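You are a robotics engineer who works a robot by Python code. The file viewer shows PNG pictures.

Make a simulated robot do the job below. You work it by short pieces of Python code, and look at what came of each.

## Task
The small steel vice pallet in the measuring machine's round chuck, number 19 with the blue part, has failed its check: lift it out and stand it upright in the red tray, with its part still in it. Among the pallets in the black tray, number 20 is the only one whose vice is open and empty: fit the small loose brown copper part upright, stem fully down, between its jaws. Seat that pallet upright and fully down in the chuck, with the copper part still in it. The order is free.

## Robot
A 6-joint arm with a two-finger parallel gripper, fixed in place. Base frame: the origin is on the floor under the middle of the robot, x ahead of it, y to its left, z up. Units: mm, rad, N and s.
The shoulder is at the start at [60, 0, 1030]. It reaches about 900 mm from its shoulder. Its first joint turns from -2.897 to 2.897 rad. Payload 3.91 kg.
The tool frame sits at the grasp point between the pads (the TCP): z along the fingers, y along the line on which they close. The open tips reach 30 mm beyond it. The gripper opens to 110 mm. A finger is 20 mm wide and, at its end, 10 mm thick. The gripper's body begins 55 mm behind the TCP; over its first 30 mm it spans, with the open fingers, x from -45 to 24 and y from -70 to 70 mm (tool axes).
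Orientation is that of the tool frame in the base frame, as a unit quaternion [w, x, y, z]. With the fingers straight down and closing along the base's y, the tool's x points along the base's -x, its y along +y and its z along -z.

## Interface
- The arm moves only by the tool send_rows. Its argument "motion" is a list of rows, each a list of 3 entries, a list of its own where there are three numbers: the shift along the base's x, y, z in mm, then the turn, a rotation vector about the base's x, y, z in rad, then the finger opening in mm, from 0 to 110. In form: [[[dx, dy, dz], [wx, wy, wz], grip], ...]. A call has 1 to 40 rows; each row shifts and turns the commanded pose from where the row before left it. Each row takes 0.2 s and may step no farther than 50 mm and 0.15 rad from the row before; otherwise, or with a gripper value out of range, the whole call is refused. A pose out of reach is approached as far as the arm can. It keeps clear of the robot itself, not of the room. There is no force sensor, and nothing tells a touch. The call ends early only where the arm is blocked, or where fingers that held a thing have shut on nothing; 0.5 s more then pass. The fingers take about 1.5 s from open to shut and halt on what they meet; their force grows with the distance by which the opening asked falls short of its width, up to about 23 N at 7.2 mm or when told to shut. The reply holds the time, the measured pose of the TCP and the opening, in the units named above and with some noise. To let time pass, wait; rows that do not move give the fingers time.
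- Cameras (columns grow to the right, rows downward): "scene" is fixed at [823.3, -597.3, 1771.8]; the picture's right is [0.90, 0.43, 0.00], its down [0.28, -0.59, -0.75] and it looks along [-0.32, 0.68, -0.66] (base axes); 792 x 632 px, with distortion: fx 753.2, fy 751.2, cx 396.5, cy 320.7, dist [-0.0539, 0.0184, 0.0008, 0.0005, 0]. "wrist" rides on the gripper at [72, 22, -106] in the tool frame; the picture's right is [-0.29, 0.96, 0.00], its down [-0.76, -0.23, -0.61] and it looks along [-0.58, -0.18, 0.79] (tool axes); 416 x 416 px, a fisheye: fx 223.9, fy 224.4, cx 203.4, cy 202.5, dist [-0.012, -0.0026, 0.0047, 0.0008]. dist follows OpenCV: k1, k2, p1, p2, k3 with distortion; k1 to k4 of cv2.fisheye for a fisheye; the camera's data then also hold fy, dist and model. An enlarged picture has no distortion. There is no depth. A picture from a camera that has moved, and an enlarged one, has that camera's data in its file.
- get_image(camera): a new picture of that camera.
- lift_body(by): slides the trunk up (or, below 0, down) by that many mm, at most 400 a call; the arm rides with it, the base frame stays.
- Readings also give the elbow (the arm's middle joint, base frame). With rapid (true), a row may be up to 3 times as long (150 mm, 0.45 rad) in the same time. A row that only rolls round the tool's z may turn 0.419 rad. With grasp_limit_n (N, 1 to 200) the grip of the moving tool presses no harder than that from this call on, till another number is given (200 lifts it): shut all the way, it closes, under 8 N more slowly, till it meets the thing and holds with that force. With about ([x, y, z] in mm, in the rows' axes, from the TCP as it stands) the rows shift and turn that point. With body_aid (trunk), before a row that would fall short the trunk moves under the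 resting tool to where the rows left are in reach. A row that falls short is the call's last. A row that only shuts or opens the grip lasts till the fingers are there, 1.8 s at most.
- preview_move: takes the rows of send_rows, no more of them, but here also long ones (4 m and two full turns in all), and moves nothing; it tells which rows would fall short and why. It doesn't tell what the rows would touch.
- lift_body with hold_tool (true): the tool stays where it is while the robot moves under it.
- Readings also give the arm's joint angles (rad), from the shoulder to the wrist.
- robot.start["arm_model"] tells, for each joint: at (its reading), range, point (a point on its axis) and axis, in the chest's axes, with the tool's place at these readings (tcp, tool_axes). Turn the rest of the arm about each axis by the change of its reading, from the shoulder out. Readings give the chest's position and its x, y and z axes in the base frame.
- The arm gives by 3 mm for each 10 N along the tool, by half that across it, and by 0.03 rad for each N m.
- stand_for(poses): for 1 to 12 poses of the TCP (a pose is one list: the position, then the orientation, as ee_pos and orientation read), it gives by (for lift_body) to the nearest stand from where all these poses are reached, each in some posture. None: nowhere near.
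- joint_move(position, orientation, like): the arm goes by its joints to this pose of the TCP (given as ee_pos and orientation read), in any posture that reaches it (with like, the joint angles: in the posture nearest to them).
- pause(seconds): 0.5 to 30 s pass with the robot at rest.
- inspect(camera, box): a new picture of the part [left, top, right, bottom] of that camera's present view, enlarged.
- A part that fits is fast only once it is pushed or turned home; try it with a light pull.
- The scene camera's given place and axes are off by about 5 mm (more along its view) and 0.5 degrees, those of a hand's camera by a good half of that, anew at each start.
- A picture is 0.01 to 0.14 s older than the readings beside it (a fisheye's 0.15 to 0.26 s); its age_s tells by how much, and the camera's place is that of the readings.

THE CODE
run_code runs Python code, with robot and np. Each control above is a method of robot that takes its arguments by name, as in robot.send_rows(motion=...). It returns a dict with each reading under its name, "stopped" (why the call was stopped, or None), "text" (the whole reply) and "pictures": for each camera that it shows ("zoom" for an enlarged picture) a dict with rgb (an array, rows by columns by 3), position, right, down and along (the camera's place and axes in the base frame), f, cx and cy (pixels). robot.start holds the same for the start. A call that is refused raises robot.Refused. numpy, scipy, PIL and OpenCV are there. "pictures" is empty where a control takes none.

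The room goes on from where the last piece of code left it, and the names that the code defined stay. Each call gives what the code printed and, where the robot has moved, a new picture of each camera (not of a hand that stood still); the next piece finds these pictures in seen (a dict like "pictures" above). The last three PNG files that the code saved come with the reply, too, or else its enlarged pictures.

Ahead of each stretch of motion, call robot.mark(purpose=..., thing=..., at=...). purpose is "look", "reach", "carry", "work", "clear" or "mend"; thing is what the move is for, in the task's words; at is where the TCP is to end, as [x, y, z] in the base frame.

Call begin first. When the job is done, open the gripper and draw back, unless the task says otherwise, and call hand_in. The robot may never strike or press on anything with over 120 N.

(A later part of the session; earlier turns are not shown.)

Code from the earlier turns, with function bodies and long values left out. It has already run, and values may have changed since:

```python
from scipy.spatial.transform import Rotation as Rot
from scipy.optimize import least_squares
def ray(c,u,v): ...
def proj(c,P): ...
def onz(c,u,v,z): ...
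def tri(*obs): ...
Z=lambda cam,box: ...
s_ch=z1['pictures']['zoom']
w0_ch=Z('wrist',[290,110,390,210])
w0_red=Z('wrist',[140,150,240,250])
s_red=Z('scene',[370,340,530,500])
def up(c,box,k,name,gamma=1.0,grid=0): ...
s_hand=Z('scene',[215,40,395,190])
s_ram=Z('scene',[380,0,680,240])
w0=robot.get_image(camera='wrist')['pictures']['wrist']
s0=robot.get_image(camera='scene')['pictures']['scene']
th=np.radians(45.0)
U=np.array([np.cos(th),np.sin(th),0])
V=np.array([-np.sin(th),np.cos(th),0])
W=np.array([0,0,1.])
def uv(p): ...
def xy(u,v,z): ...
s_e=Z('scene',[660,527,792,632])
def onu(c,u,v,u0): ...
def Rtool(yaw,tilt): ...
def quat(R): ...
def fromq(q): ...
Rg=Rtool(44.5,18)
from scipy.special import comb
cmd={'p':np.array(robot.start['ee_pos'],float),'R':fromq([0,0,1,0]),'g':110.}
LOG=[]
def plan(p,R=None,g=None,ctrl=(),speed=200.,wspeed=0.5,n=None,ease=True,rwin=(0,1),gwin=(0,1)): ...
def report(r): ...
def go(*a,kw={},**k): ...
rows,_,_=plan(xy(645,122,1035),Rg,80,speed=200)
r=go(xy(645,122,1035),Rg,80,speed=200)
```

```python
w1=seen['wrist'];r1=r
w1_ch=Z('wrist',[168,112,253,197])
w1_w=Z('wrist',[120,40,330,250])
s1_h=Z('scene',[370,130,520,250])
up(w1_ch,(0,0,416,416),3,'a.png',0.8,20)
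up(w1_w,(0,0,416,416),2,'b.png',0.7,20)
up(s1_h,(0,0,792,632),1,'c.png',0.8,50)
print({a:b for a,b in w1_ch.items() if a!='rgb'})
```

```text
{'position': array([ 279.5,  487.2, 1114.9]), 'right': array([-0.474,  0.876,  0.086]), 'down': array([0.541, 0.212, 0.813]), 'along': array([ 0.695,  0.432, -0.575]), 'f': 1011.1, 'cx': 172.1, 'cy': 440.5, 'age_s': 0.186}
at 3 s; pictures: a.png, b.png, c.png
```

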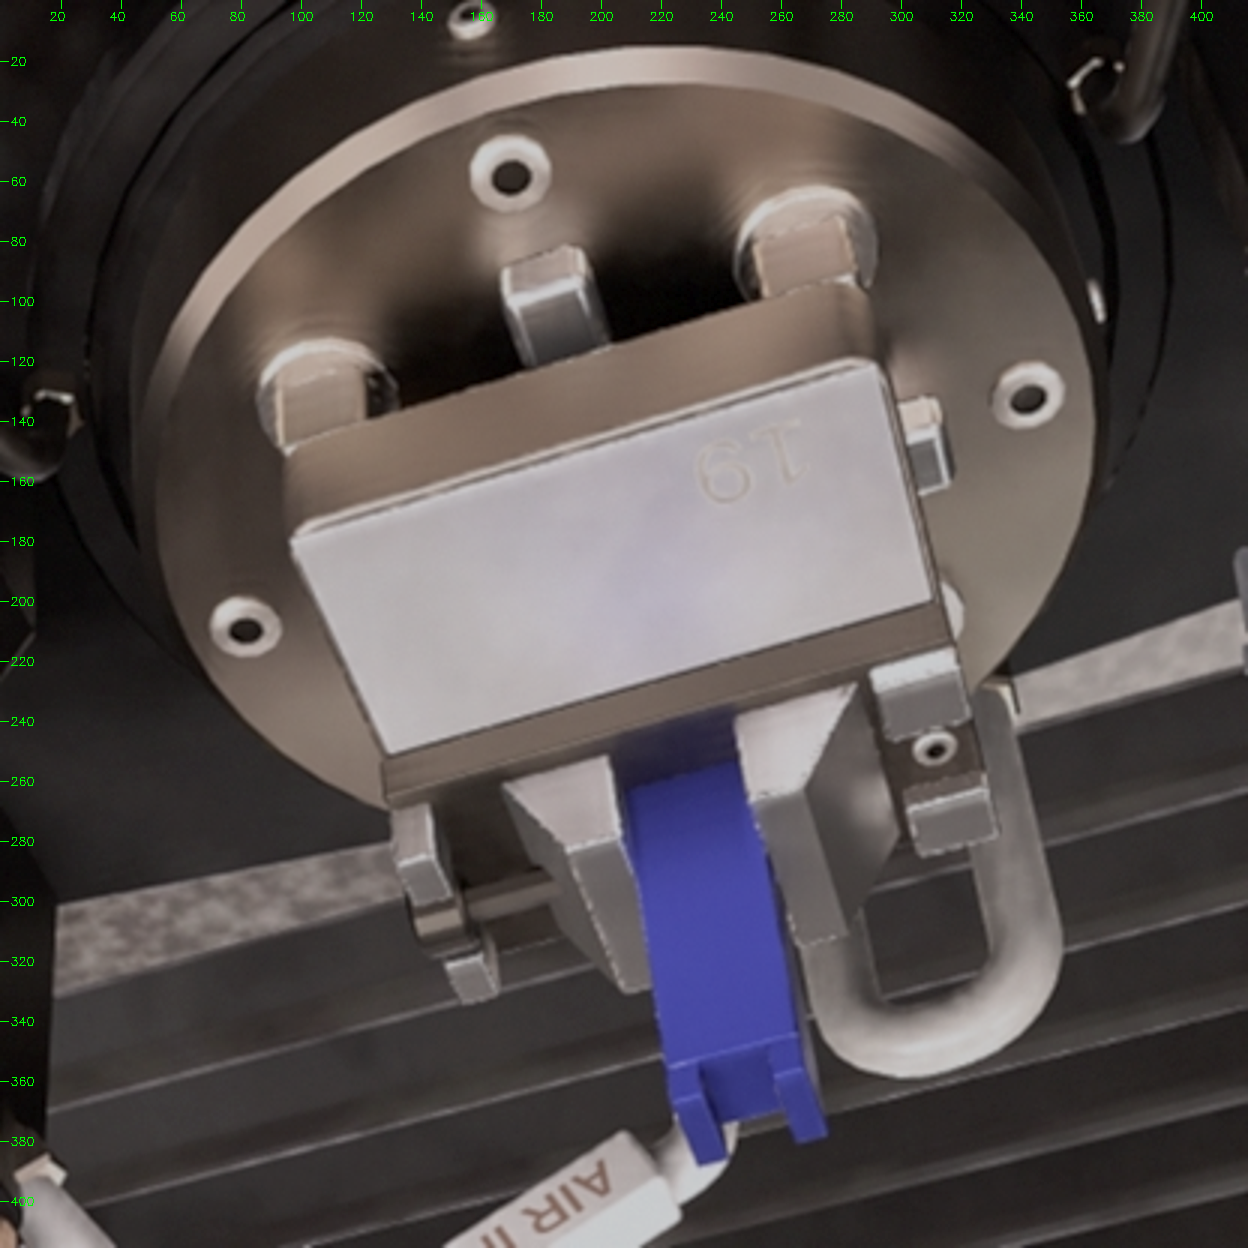

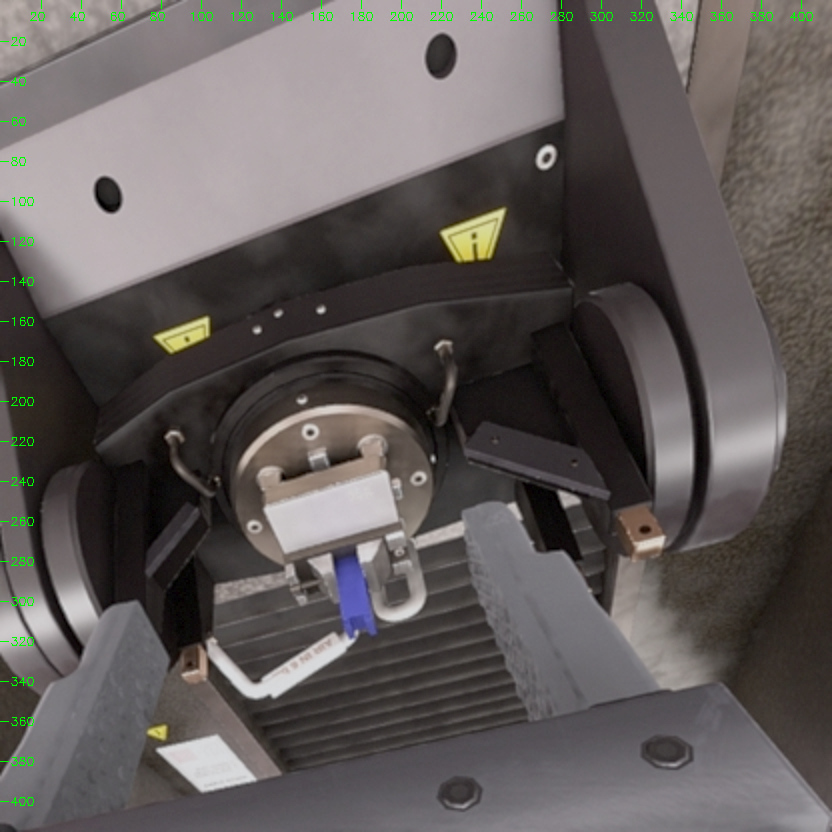

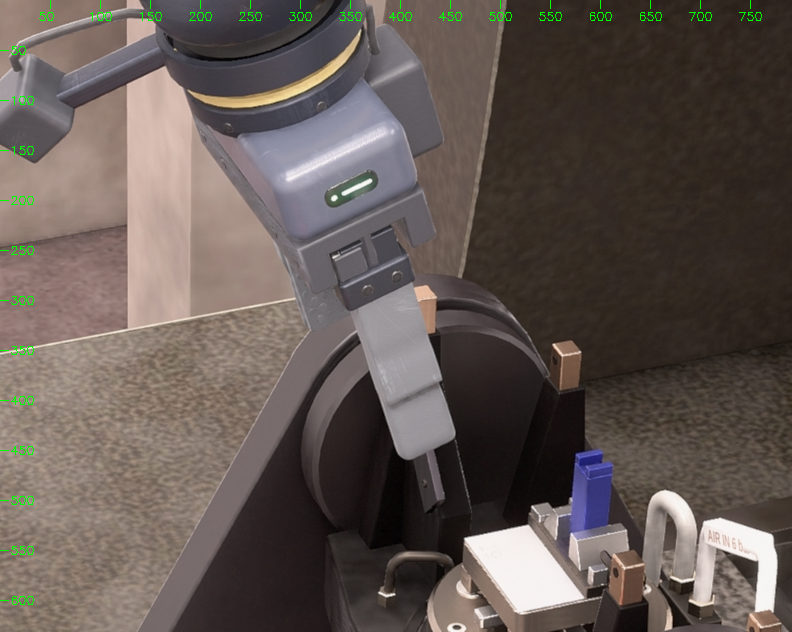

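```python
def T(name,*o):
    p,e=tri(*o);print(name,uv(p),e);return p
T('ring near',(s_ch,228,399),(w1_ch,170,58))
T('ring +v',(w0_ch,142.5,270.5),(w1_ch,342,132))
T('vice ring',(w0_ch,155.5,309),(w1_ch,311,249))
T('plate +v far',(s_ch,306,285.5),(w0_ch,144,295),(w1_ch,310.5,199))
T('plate -v far',(s_ch,368,366),(w1_ch,129,251))
T('plate +v near',(s_ch,236,300),(w0_ch,121,282),(w1_ch,291,120))
T('blue top',(s_ch,398,222),(w1_ch,232,388))
T('guard top',(s_ch,177,96),(w1_w,303,247))
T('guard bot',(s_ch,214,258),(w1_w,233,229),(w0_ch,155,251))
T('post1',(s_ch,189,32),(w0_ch,288,243),(w1_w,323,274))
T('post3',(s_ch,414,322),(w1_w,97,336))
T('prism near top',(s_ch,254,389),(w1_ch,167,98))
print('ring -v',uv(onz(w1_ch,81.5,209,886)))
for z in (905,906.5,908):
    print(z,[uv(onz(w1_ch,u,v,z)) for u,v in [(291,119),(95.5,179),(129,251),(310.5,199)]])
# finger tips in the tool frame
def camtool(c):
    Rc=np.array([c['right'],c['down'],c['along']]).T
    return Rc
Rm=fromq(r1['orientation']);pm=np.array(r1['ee_pos'])
print('cam in tool',Rm.inv().apply(w1['position']-pm),Rm.inv().apply(np.array([w1['right'],w1['down'],w1['along']])))
for x in(10,-10):
    for y in (40.4,-40.4,50.4,-50.4):
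        print(x,y,proj(w1_w,pm+Rm.apply([x,y,30])),proj(s1_h,pm+Rm.apply([x,y,30])))
up(w1_w,(10,230,310,380),4,'a.png',0.7,10)
```

```text
ring near [695.3 121.  884.8] [1.4, 1.4]
ring +v [729.5 158.7 889.6] [2.2, 2.2]
vice ring [731.4 144.  927.3] [2.0, 2.0]
plate +v far [733.6 146.  906.9] [0.2, 2.5, 2.4]
plate -v far [735.4  94.9 906.7] [1.2, 1.2]
plate +v near [706.5 145.8 907.1] [0.0, 2.3, 2.3]
blue top [752.4 115.3 949.8] [1.0, 1.0]
guard top [711.8 217.2 948.7] [0.1, 0.1]
guard bot [711.7 177.  904.5] [0.3, 4.0, 3.7]
post1 [717.7 223.2 970. ] [0.5, 1.7, 1.2]
post3 [731.   52.2 958.2] [5.4, 5.4]
prism near top [703.3 117.4 889.5] [1.3, 1.3]
ring -v [735.3  82.  886. ]
905 [array([710.5, 147. , 905. ]), array([711. ,  94.5, 905. ]), array([738.6,  94.5, 905. ]), array([738.4, 147.1, 905. ])]
906.5 [array([709.3, 147. , 906.5]), array([709.8,  94.9, 906.5]), array([737.2,  94.8, 906.5]), array([737. , 147.1, 906.5])]
908 [array([708.1, 147. , 908. ]), array([708.6,  95.2, 908. ]), array([735.8,  95.2, 908. ]), array([735.6, 147.1, 908. ])]
cam in tool [  71.874   21.576 -106.43 ] [[-0.289  0.958  0.   ]
 [-0.761 -0.229 -0.606]
 [-0.58  -0.175  0.795]]
10 40.4 [[236.397 246.09 ]] [[301.5   326.047]]
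10 -40.4 [[ 70.861 292.141]] [[382.588 438.346]]
10 50.4 [[259.223 239.74 ]] [[291.909 312.764]]
10 -50.4 [[ 52.449 297.263]] [[393.091 452.892]]
-10 40.4 [[242.249 284.568]] [[349.812 302.648]]
-10 -40.4 [[ 87.733 324.152]] [[432.855 413.931]]
-10 50.4 [[263.387 279.153]] [[339.99  289.485]]
-10 -50.4 [[ 70.414 328.589]] [[443.611 428.345]]
at 3 s; pictures: a.png
```

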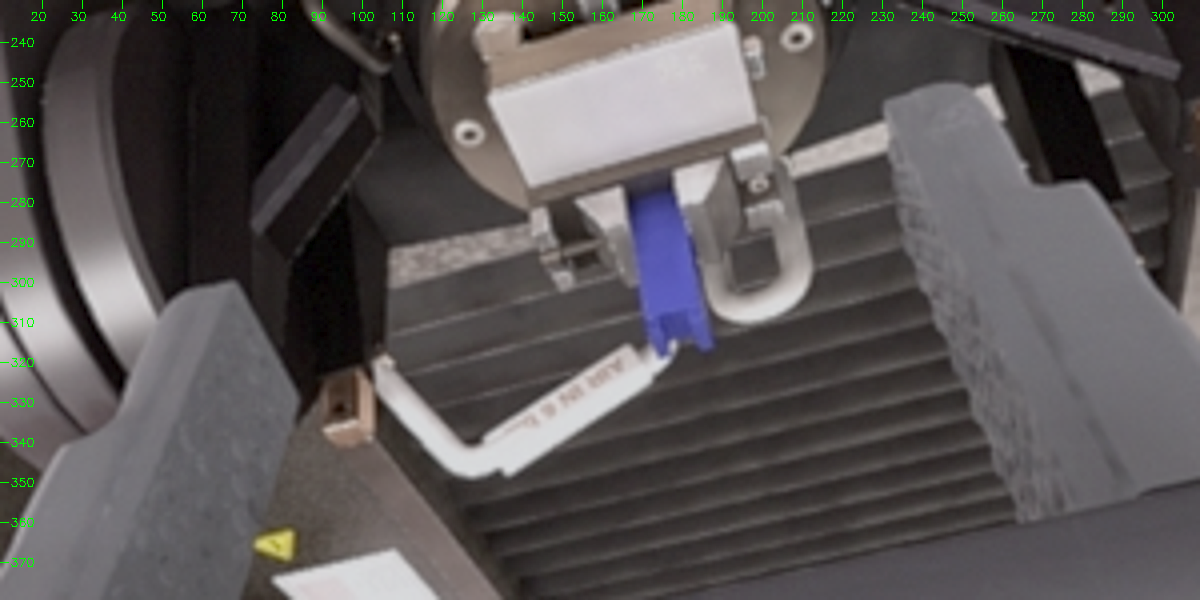

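```python
r2=go(xy(706,120,968),Rg,72,ctrl=[xy(692,120,1010)],speed=120)
w2=robot.get_image(camera='wrist')['pictures']['wrist']
w2_ch=Z('wrist',[135,90,280,235])
s2_h=Z('scene',[410,165,542,270])
up(w2_ch,(0,0,416,416),3,'a.png',0.8,20)
up(s2_h,(150,100,600,550),2,'b.png',0.8,20)
```

```text
t 5.2 stopped None uv [704.  119.1 969.7] err [-0.8 -2.1  1.7] rot err deg [-0.22 -0.12 -0.03] open 71.2 q [-1.049, 1.007, 0.0, 0.726, -0.094, 1.108, 0.302] chest [-0.5, 3.2, 1029.8]
at 5 s; pictures: scene, wrist, a.png, b.png
```

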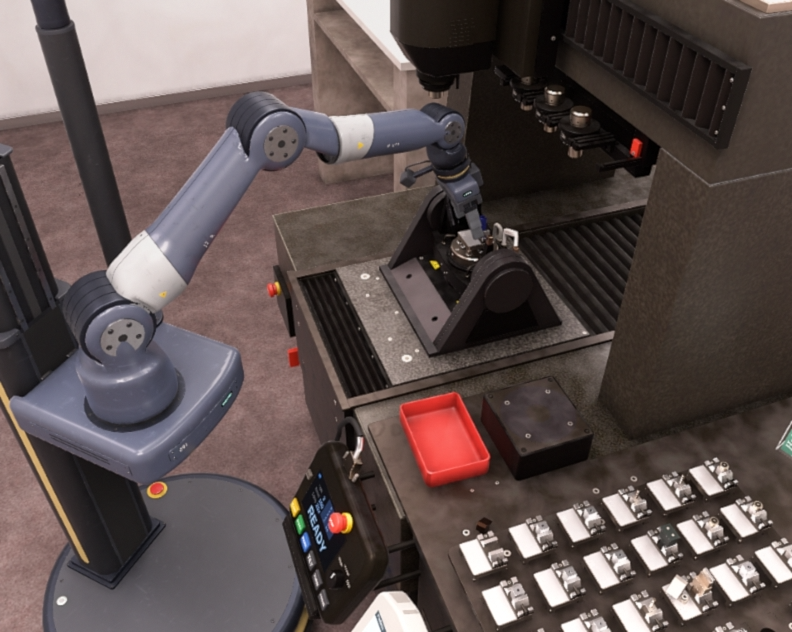

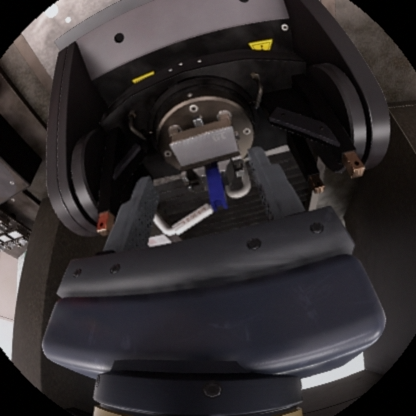

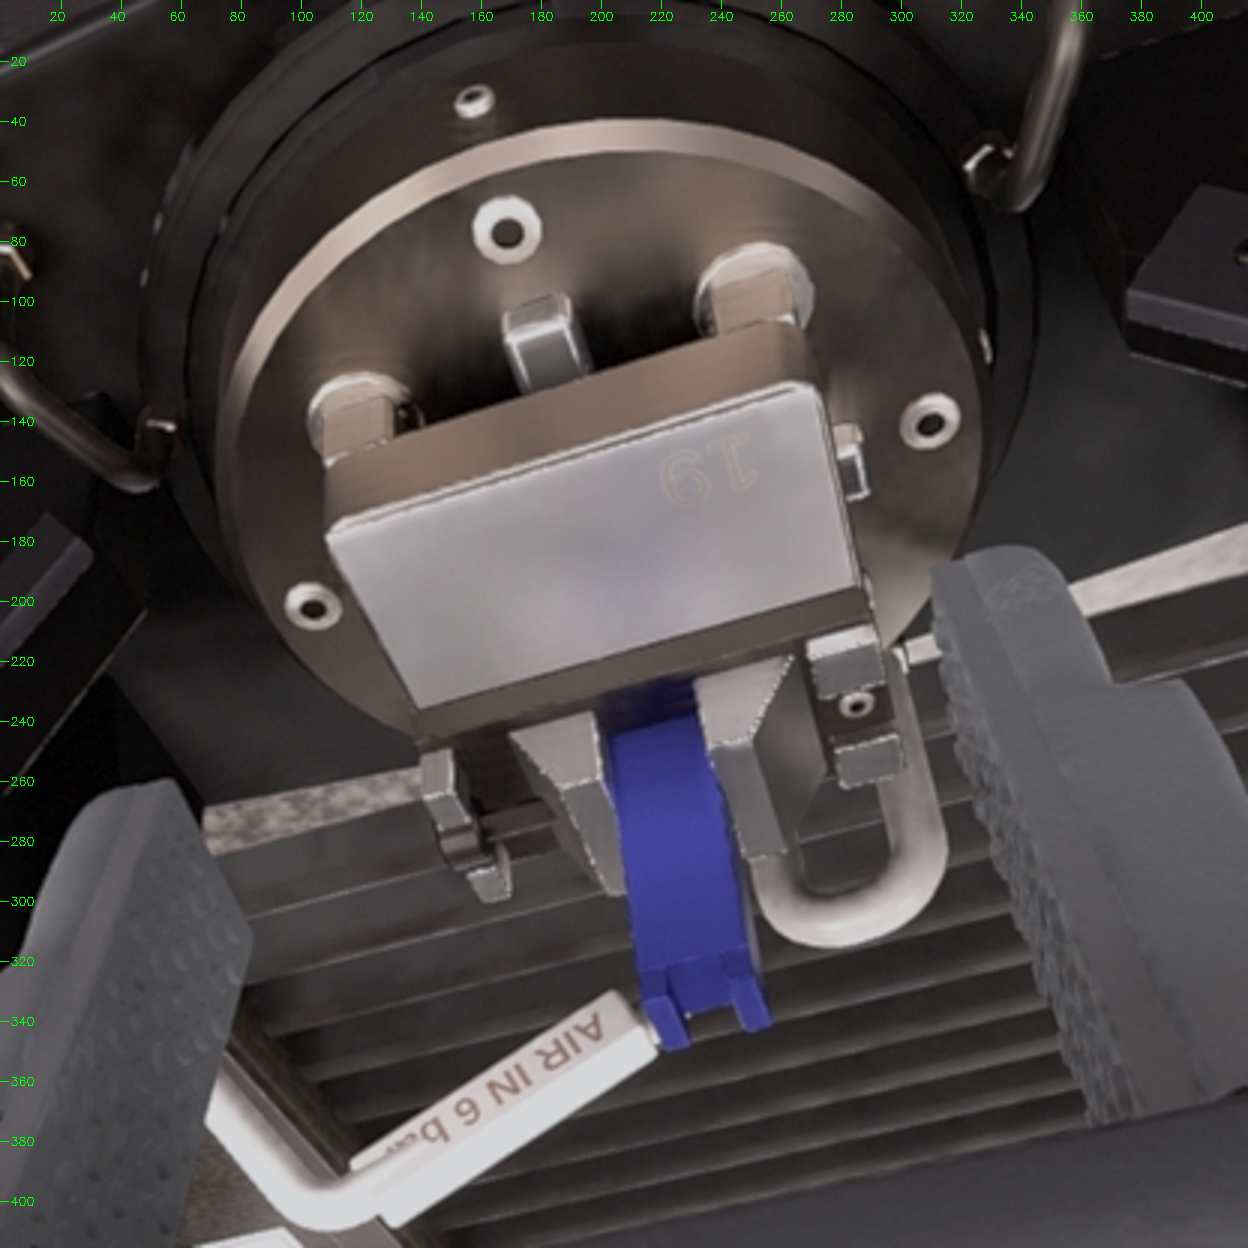

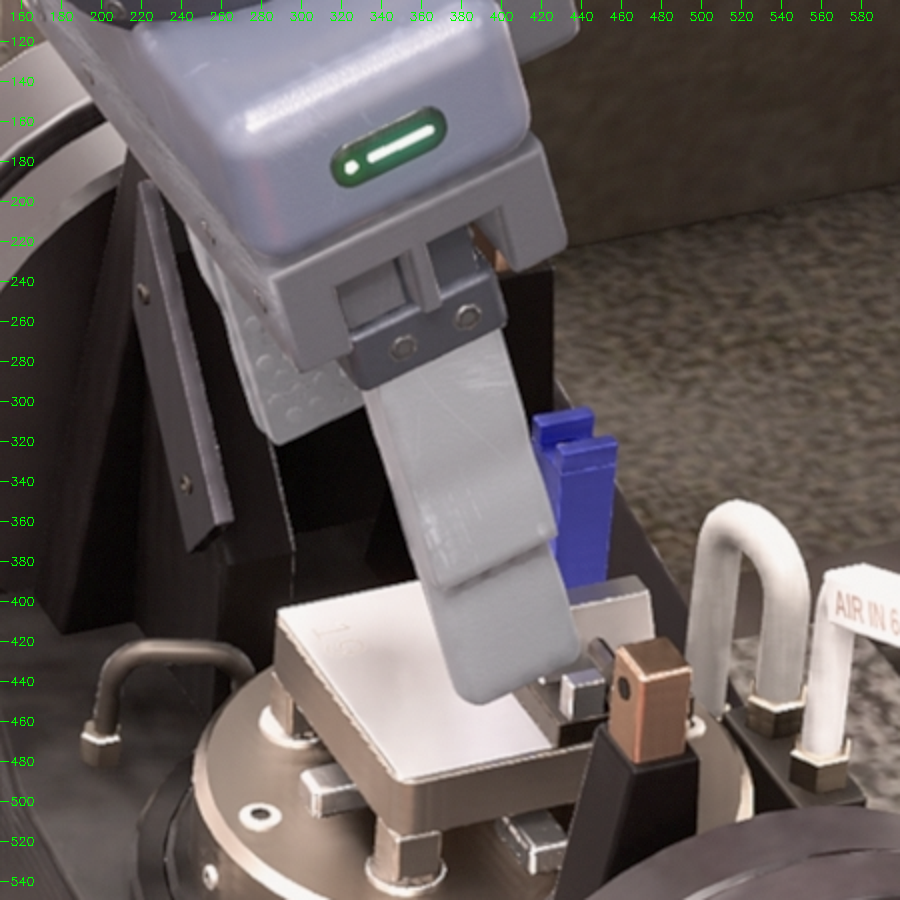

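```python
w2_w=Z('wrist',[95,10,305,220])
up(w2_w,(0,0,416,416),3,'a.png',0.7,20)
up(w1_w,(0,0,416,416),3,'b.png',0.7,20)
up(s_ch,(0,360,480,600),3,'c.png',0.8,20)
```

```text
at 5 s; pictures: a.png, b.png, c.png
```

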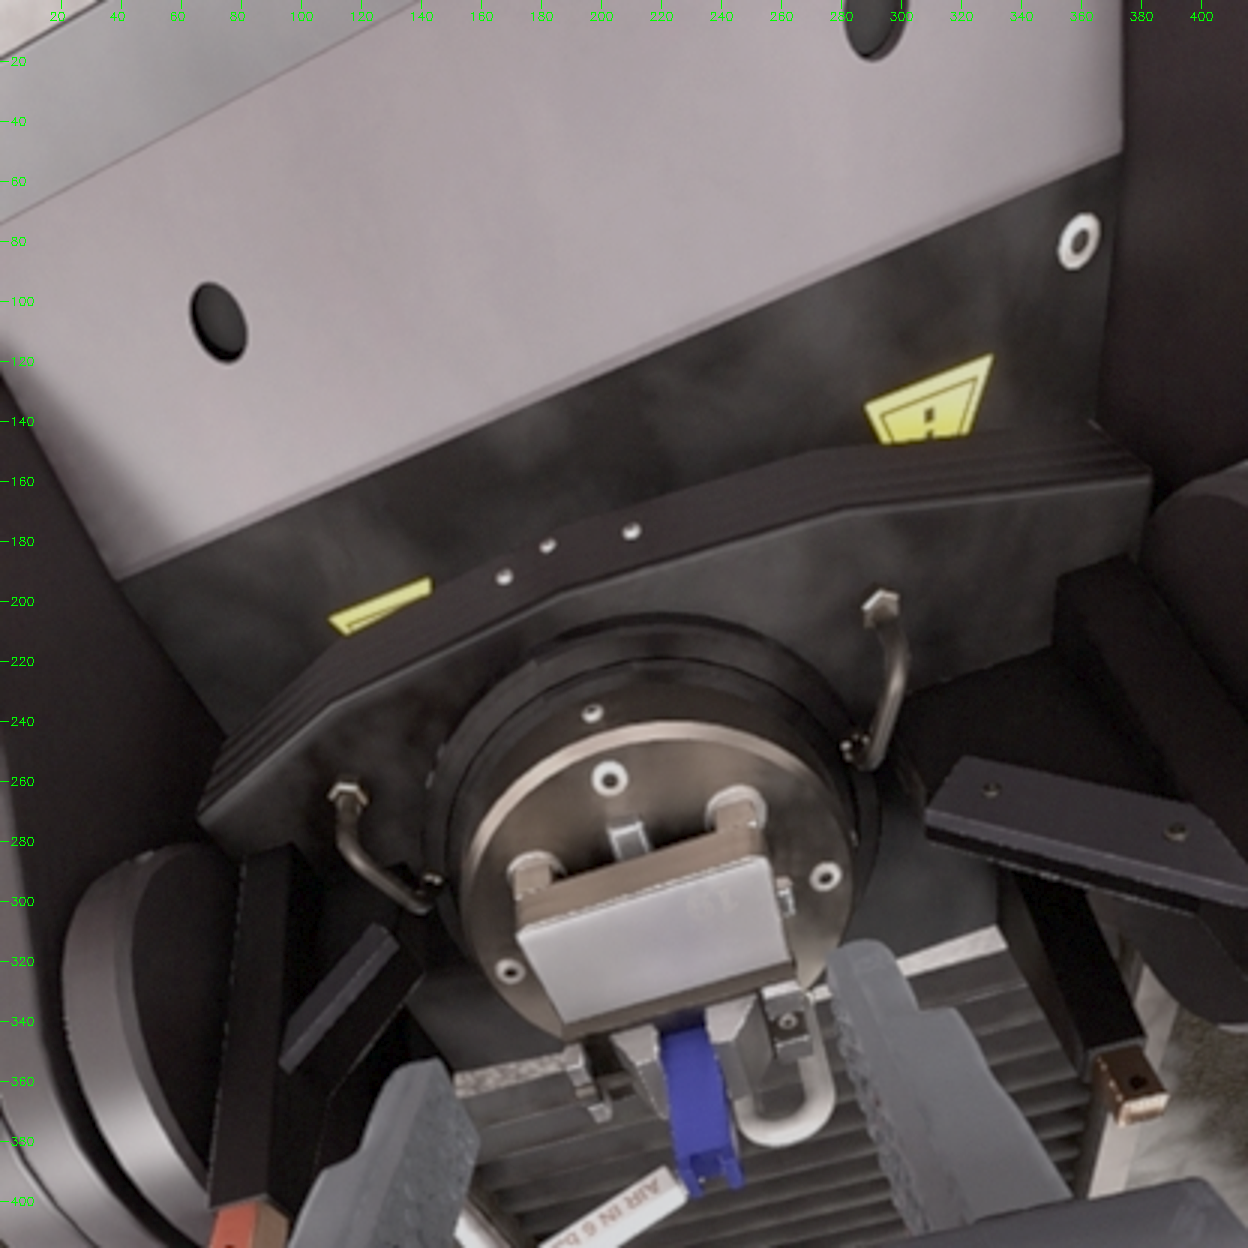

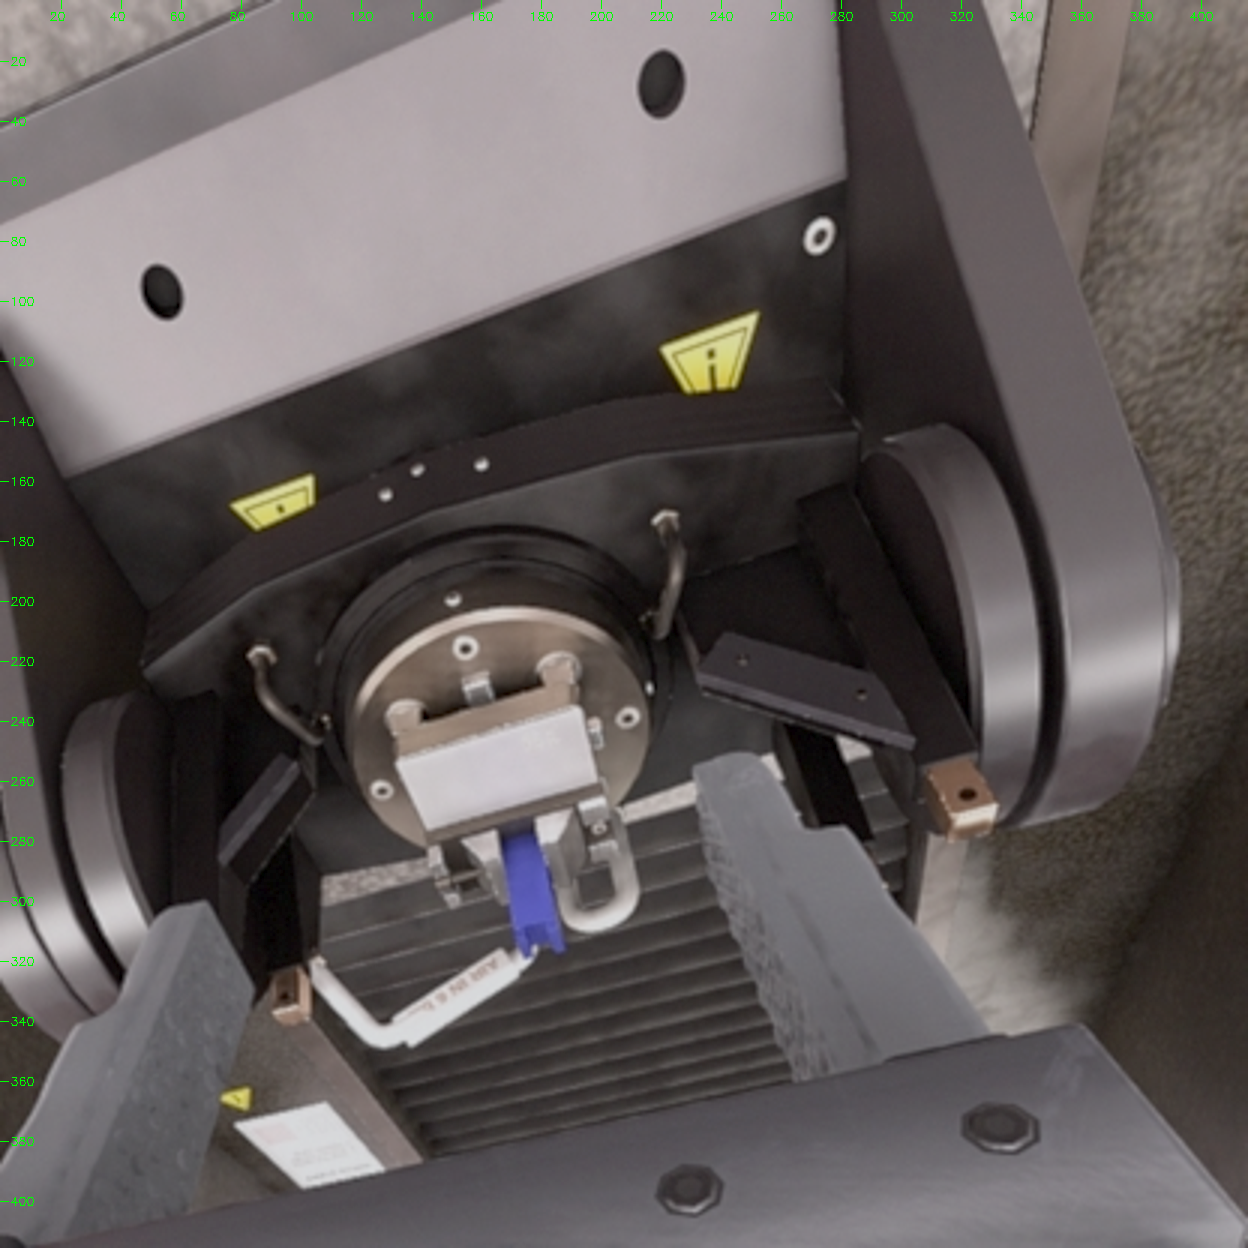

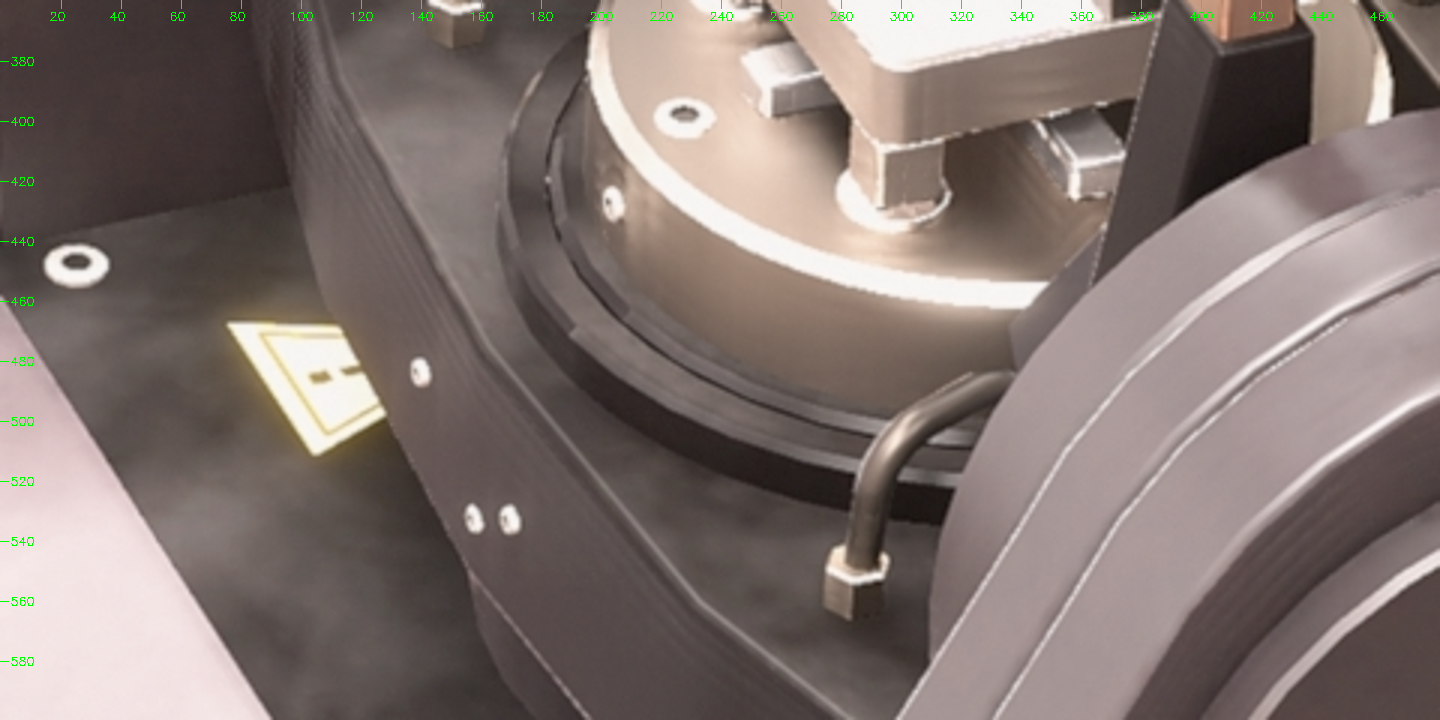

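```python
Rm=fromq(r2['orientation']);pm=np.array(r2['ee_pos'])
print('cam in tool',Rm.inv().apply(w2['position']-pm),Rm.inv().apply(np.array([w2['right'],w2['down'],w2['along']])))
M_p=np.array([71.9,21.6,-106.4]);M_R=Rot.from_matrix(np.array([[-0.289,0.958,0],[-0.761,-0.229,-0.606],[-0.58,-0.175,0.795]]).T)
def Rcam(c): return Rot.from_matrix(np.array([c['right'],c['down'],c['along']]).T)
STOP={}
def addstop(k,c,opening):
    Rt=Rcam(c)*M_R.inv();STOP[k]=(np.array(c['position'])-Rt.apply(M_p),Rt,opening)
addstop(0,w0,109.9);addstop(1,w1,80.8);addstop(2,w2,71.2)
OBS=[] # name, stop or 's', cam, u, v, sigma
def O(name,*obs,s=1.0):
    for k,c,u,v in obs: OBS.append((name,k,c,u,v,s))
O('ringN',('s',s_ch,227.6,398.3),(1,w1_ch,170,57.8),(2,w2_ch,168.7,76.6),s=.6)
O('ringP',(0,w0_ch,142.4,270.3),(1,w1_ch,342.2,131.6),(2,w2_ch,309.6,140.3),s=.6)
O('ringM',(1,w1_ch,81.5,208.8),(2,w2_ch,104,201.8),s=.6)
O('ringS',('s',s_ch,203.5,427),(2,w2_ch,157.5,33),(1,w1_w,150.5,199.2),s=.7)
O('ringB',('s',s_ch,25,447.6),(0,w0_ch,111,107),(1,w1_w,272.6,78.2),(2,w2_w,359.4,79.8),s=.6)
O('d1',('s',s_ch,139.8,483.5),(1,w1_w,160.2,154.4),(2,w2_w,210,176.8),s=.6)
O('d2',('s',s_ch,157.6,532.4),(1,w1_w,138.7,156.2),(2,w2_w,182,181.4),s=.6)
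O('d3',('s',s_ch,169.6,532.6),(1,w1_w,128,164.5),(2,w2_w,167.6,191.9),s=.6)
O('y1',('s',s_ch,75,466.5),(1,w1_w,252.8,103),(2,w2_w,330.6,117.3),(0,w0_ch,105,134))
O('y2',('s',s_ch,104.7,511.8),(1,w1_w,219.5,115),(2,w2_w,287.5,134.8),(0,w0_ch,79,163))
O('vring19',(0,w0_ch,155.5,309),(1,w1_ch,311,248.8),(2,w2_ch,285,234.3),s=.7)
O('pPf',('s',s_ch,306,285.5),(0,w0_ch,144,295),(1,w1_ch,310.5,199),(2,w2_ch,285,195.5))
O('pMf',('s',s_ch,368,366),(1,w1_ch,129,251),(2,w2_ch,139,236))
O('bluetop',('s',s_ch,398,222),(1,w1_ch,232,388),(2,w2_ch,221,349))
O('bigdot',('s',s_red,225.5,71),(0,w0_red,334,60))
O('smalldot',('s',s_red,265,42),(0,w0_red,380,61))
O('tablecorner',('s',s_red,76,331),(0,w0_red,78,142),s=2)
O('g1',('s',s_ch,193,240.5),(0,w0_ch,167.7,238.6),(1,w1_w,247,220),(2,w2_w,330,263))
O('g2',('s',s_ch,172,149.5),(1,w1_w,286.7,231),(2,w2_w,392,276.5),(0,w0_ch,217,228))
FOBS=[] # stop, camkind, cam, (sx,sy), u, v, sigma
def F(k,kind,c,sx,sy,u,v,s): FOBS.append((k,kind,c,sx,sy,u,v,s))
F(2,'w',w2_ch,1,1,309.5,188,1.5);F(2,'w',w2_ch,1,-1,57.5,259.5,1.5);F(2,'w',w2_ch,-1,-1,84.5,312,2)
F(1,'w',w1_w,1,1,230.7,255,1);F(1,'w',w1_w,1,-1,68.5,299.5,1);F(1,'w',w1_w,-1,-1,84.5,330,1.5)
F(0,'w',w0,1,1,274.3,143,.7);F(0,'w',w0,1,-1,128,183,.8);F(0,'w',w0,-1,-1,139,197,1)
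F(2,'s',s2_h,1,1,286,323,2);F(0,'s',s_hand,1,1,468,459,2);F(0,'s',s_hand,-1,1,512,467,2)
def mk(c,p,R):
    d=dict(c);m=R.as_matrix();d.update(position=p,right=m[:,0],down=m[:,1],along=m[:,2]);return d
SOL={}
def BA(extra=None,verbose=True):
    ks=list(STOP);names=sorted({o[0] for o in OBS})
    P0={n:SOL.get('P',{}).get(n,None) for n in names}
    for n in names:
        if P0[n] is None: P0[n]=tri(*[(o[2],o[3],o[4]) for o in OBS if o[0]==n])[0]
    def unpack(x):
        S={'mp':M_p+x[0:3],'mR':Rot.from_rotvec(x[3:6]/1000)*M_R,'sp':s0['position']+x[6:9],'sR':Rot.from_rotvec(x[9:12]/1000)*Rcam(s0),'fg':x[12:15]}
        S['T']={k:(STOP[k][0]+x[15+7*i:18+7*i],Rot.from_rotvec(x[18+7*i:21+7*i]/1000)*STOP[k][1],STOP[k][2]+x[21+7*i]) for i,k in enumerate(ks)}
        S['C']={k:(t[0]+t[1].apply(S['mp']),t[1]*S['mR']) for k,t in S['T'].items()};S['C']['s']=(S['sp'],S['sR'])
        o=15+7*len(ks);S['P']={n:P0[n]+x[o+3*i:o+3*i+3] for i,n in enumerate(names)}
        return S
    def res(x):
        S=unpack(x);r=[]
        for n,k,c,u,v,s in OBS: r+=list((proj(mk(c,*S['C'][k]),S['P'][n])[0]-[u,v])/s)
        for k,kind,c,sx,sy,u,v,s in FOBS:
            p,R,g=S['T'][k];f=S['fg'];q=p+R.apply([sx*(10+f[0]),sy*(g/2+f[1]),30+f[2]])
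            r+=list((proj(mk(c,*S['C'][k if kind=='w' else 's']),q)[0]-[u,v])/s)
        r+=list(x[0:3]/2.)+list(x[3:6]/4.)+list(x[6:9]/4.)+list(x[9:12]/7.)+list(x[12:15]/[.7,.5,.7])
        for i in range(len(ks)): r+=list(x[15+7*i:22+7*i]/[1,1,1,2,2,2,.4])
        if extra: r+=list(extra(S))
        return np.array(r)
    x0=np.zeros(15+7*len(ks)+3*len(names))
    s=least_squares(res,x0,loss='soft_l1',f_scale=2.);SOL.clear();SOL.update(unpack(s.x));x=s.x
    if verbose:
        print('cost',s.cost,'mount',x[0:6],'scene',x[6:12],'finger',x[12:15])
        for i,k in enumerate(ks): print('stop',k,uv(SOL['T'][k][0]),x[15+7*i:22+7*i])
        rr=s.fun[:2*(len(OBS)+len(FOBS))].reshape(-1,2)
        for o,e in zip(OBS+FOBS,rr):
            if np.abs(e).max()>2: print('  big',o[0],o[1],e)
def ex(S):
    P=S['P'];return [(P['ringN'][2]-P['ringP'][2])/.2,(P['ringM'][2]-P['ringP'][2])/.2,(P['pPf'][2]-P['pMf'][2])/.3]
BA(ex)
for n,p in SOL['P'].items(): print(n,uv(p))
C=lambda c,k: mk(c,*SOL['C'][k])
P=SOL['P'];d=P['ringP']-P['ringM'];print('yaw rings',np.degrees(np.arctan2(d[1],d[0]))-90,np.linalg.norm(d))
d=P['pPf']-P['pMf'];print('yaw plate',np.degrees(np.arctan2(d[1],d[0]))-90,np.linalg.norm(d))
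print([uv(onz(C(w2_ch,2),u,v,P['pPf'][2])) for u,v in [(271,125),(106.5,177),(139,236),(285,195.5)]])
```

```text
cam in tool [  72.457   22.766 -106.158] [[-0.292  0.957 -0.001]
 [-0.759 -0.232 -0.608]
 [-0.582 -0.176  0.794]]
cost 22.146477860812777 mount [ 4.277  3.051 -2.827 -1.845  1.923 -0.201] scene [-3.917  3.208 -2.175  2.238 -2.478  2.658] finger [-0.284  0.562  0.327]
stop 0 [ 410.3  134.3 1158.2] [-0.357 -0.582  0.205 -0.826  0.073  0.506 -0.091]
stop 1 [ 643.7  123.9 1036.2] [ 0.27   0.26   0.065  0.538 -0.272 -0.44   0.151]
stop 2 [704.  120.  969.3] [ 0.307  0.115 -0.138 -0.222  0.812  0.25   0.1  ]
  big 0 w [-0.368  5.035]
bigdot [538.3  -7.5 750.3]
bluetop [749.6 118.8 950.5]
d1 [667.2 140.4 843.6]
d2 [667.  122.3 834.5]
d3 [667.2 112.2 841.6]
g1 [706.8 193.6 905.7]
g2 [706.5 216.  930.8]
pMf [732.5  98.4 907.6]
pPf [732.2 150.7 907.6]
ringB [666.2 248.6 785.2]
ringM [731.3  85.4 885.8]
ringN [692.1 124.6 885.8]
ringP [731.2 163.6 885.8]
ringS [683.5 124.5 875.5]
smalldot [564.5   5.8 750.2]
tablecorner [ 415.7 -144.   749.7]
vring19 [742.4 147.6 915.6]
y1 [679.7 230.6 785.2]
y2 [680.  200.6 784.6]
yaw rings 45.10211618683266 78.2397732904893
yaw plate 45.235456189223584 52.28603890712756
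[array([704. , 151. , 907.6]), array([704.5,  98.3, 907.6]), array([732.3,  98.4, 907.6]), array([732.7, 150.6, 907.6])]
at 5 s; pictures: none, as the robot has not moved
```

```python
FOBS[:]=[f for f in FOBS if not(f[0]==0 and f[1]=='w' and f[3]==-1)]
Rg=Rtool(45.15,18)
robot.mark(purpose='reach',thing='vice pallet 19 with the blue part',at=[float(x) for x in xy(717,124.5,926.6)])
r3=go(xy(718.7,124.5,925.3),Rg,72,ctrl=[xy(712,124.5,948)],speed=70)
w3=robot.get_image(camera='wrist')['pictures']['wrist']
w3_ch=Z('wrist',[125,90,285,250])
s3_h=Z('scene',[410,180,542,285])
up(w3_ch,(0,0,416,416),3,'a.png',0.8,20)
up(s3_h,(150,100,600,550),2,'b.png',0.8,20)
```

```text
t 6.7 stopped None uv [717. 124. 926.] err [-0.9 -1.5  0.7] rot err deg [-0.12  0.03 -0.18] open 71.2 q [-1.051, 1.094, 0.0, 0.688, -0.094, 1.059, 0.3] chest [-0.4, 3.3, 1029.8]
at 7 s; pictures: scene, wrist, a.png, b.png
```

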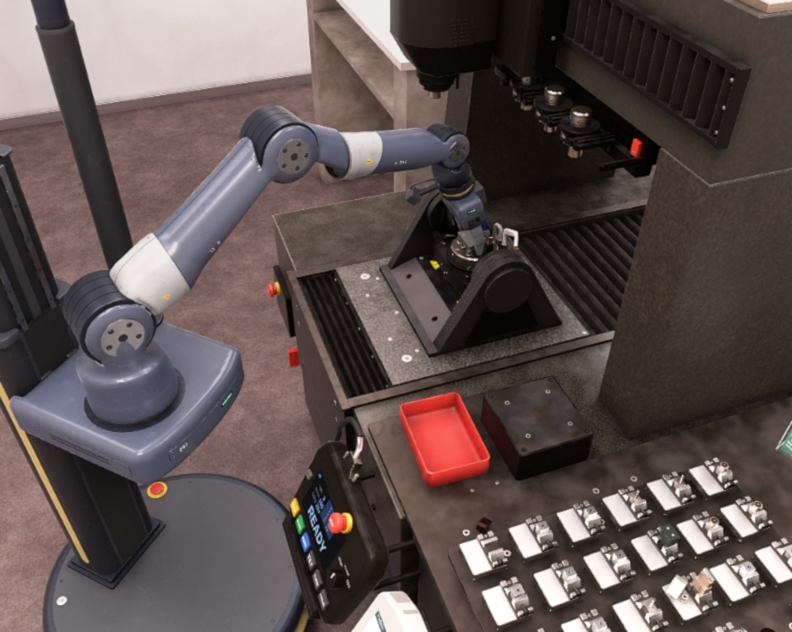

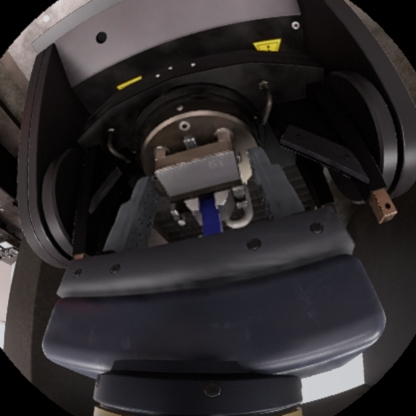

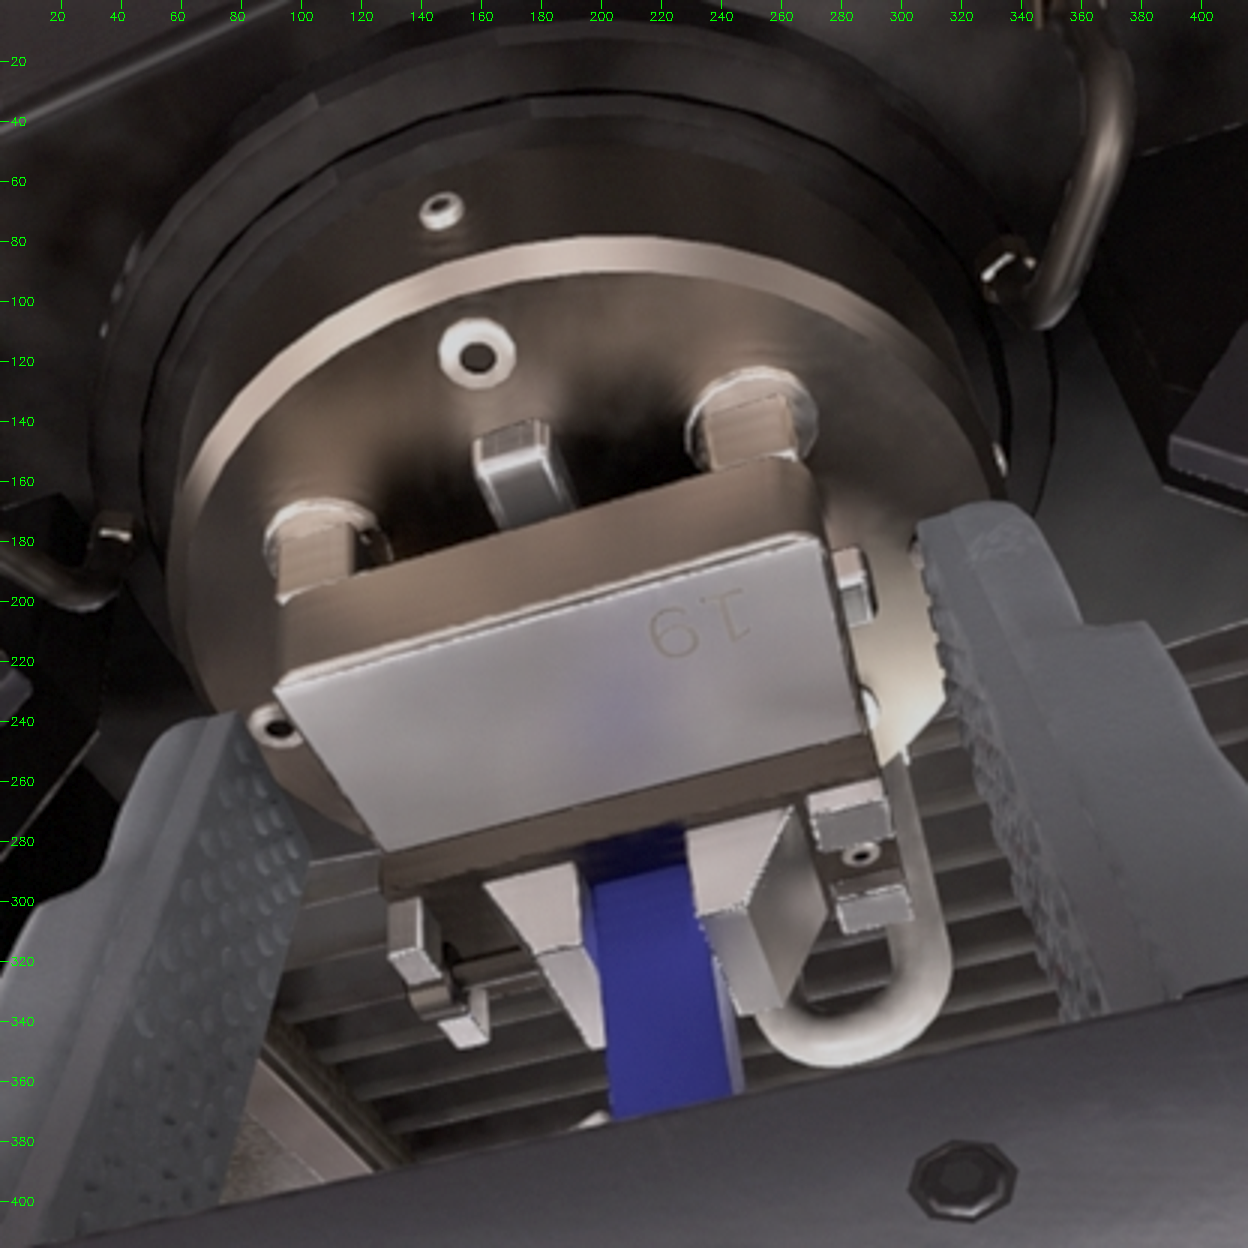

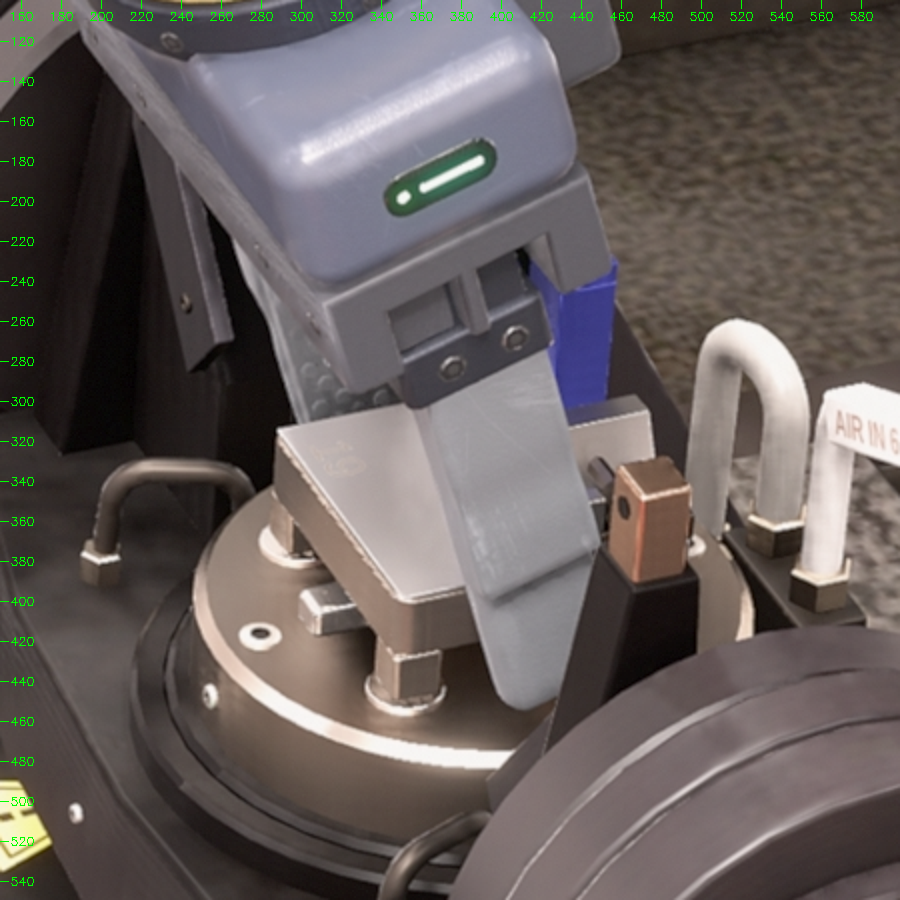

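```python
addstop(3,w3,71.2)
O('ringN',(3,w3_ch,158.8,117.5),s=.6);O('ringM',(3,w3_ch,93,241.7),s=.8);O('ringS',(3,w3_ch,147,69.5),s=.7)
O('vring19',(3,w3_ch,286.8,284.3),s=.7);O('pPf',(3,w3_ch,287,244));O('pMf',(3,w3_ch,128,283.5))
F(3,'w',w3_ch,1,1,305.5,173,1.5);F(3,'w',w3_ch,1,-1,80,236.5,1.5)
BA(ex);P=SOL['P'];print(uv((P['ringP']+P['ringM'])/2),uv((P['pPf']+P['pMf'])/2))
p,R,g=SOL['T'][3];e=R.inv().apply((P['pPf']+P['pMf'])/2-p);print('in tool',e)
if abs(e[1])<1.2:
    r4=robot.send_rows(motion=[[[0,0,0],[0,0,0],0]]);cmd['g']=0;report(r4)
    w4=robot.get_image(camera='wrist')['pictures']['wrist']
    w4_ch=Z('wrist',[125,90,285,250]);w4_z=Z('wrist',[145,105,255,215])
    s4_h=Z('scene',[410,180,542,285])
    up(w4_ch,(0,0,416,416),3,'a.png',0.8,20)
    up(s4_h,(150,100,600,550),2,'b.png',0.8,20)
```

```text
cost 15.874939256797084 mount [ 4.304  3.057 -2.755 -2.232  2.647  0.381] scene [-4.083  3.027 -2.253  1.857 -1.812  2.102] finger [-0.119  0.575  0.333]
stop 0 [ 410.2  134.3 1158.2] [-0.404 -0.618  0.131 -1.031  0.12   0.642 -0.048]
stop 1 [ 643.6  123.9 1036.1] [ 0.209  0.218 -0.058  0.632 -0.254 -0.456  0.133]
stop 2 [703.9 120.  969.1] [ 0.249  0.093 -0.374 -0.149  0.87   0.177  0.073]
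stop 3 [717.2 124.4 927.3] [ 0.169  0.105  0.44  -0.172 -0.019  0.066  0.003]
[731.1 124.6 885.4] [732.2 124.5 907.2]
in tool [-7.941  0.185 23.796]
t 7.9 stopped None uv [716.7 124.1 926.2] err [-1.2 -1.7  0.9] rot err deg [-0.23  0.06  0.44] open 53.8 q [-1.051, 1.094, 0.0, 0.688, -0.091, 1.059, 0.29] chest [-0.5, 3.2, 1029.8]
at 8 s; pictures: scene, wrist, a.png, b.png
```

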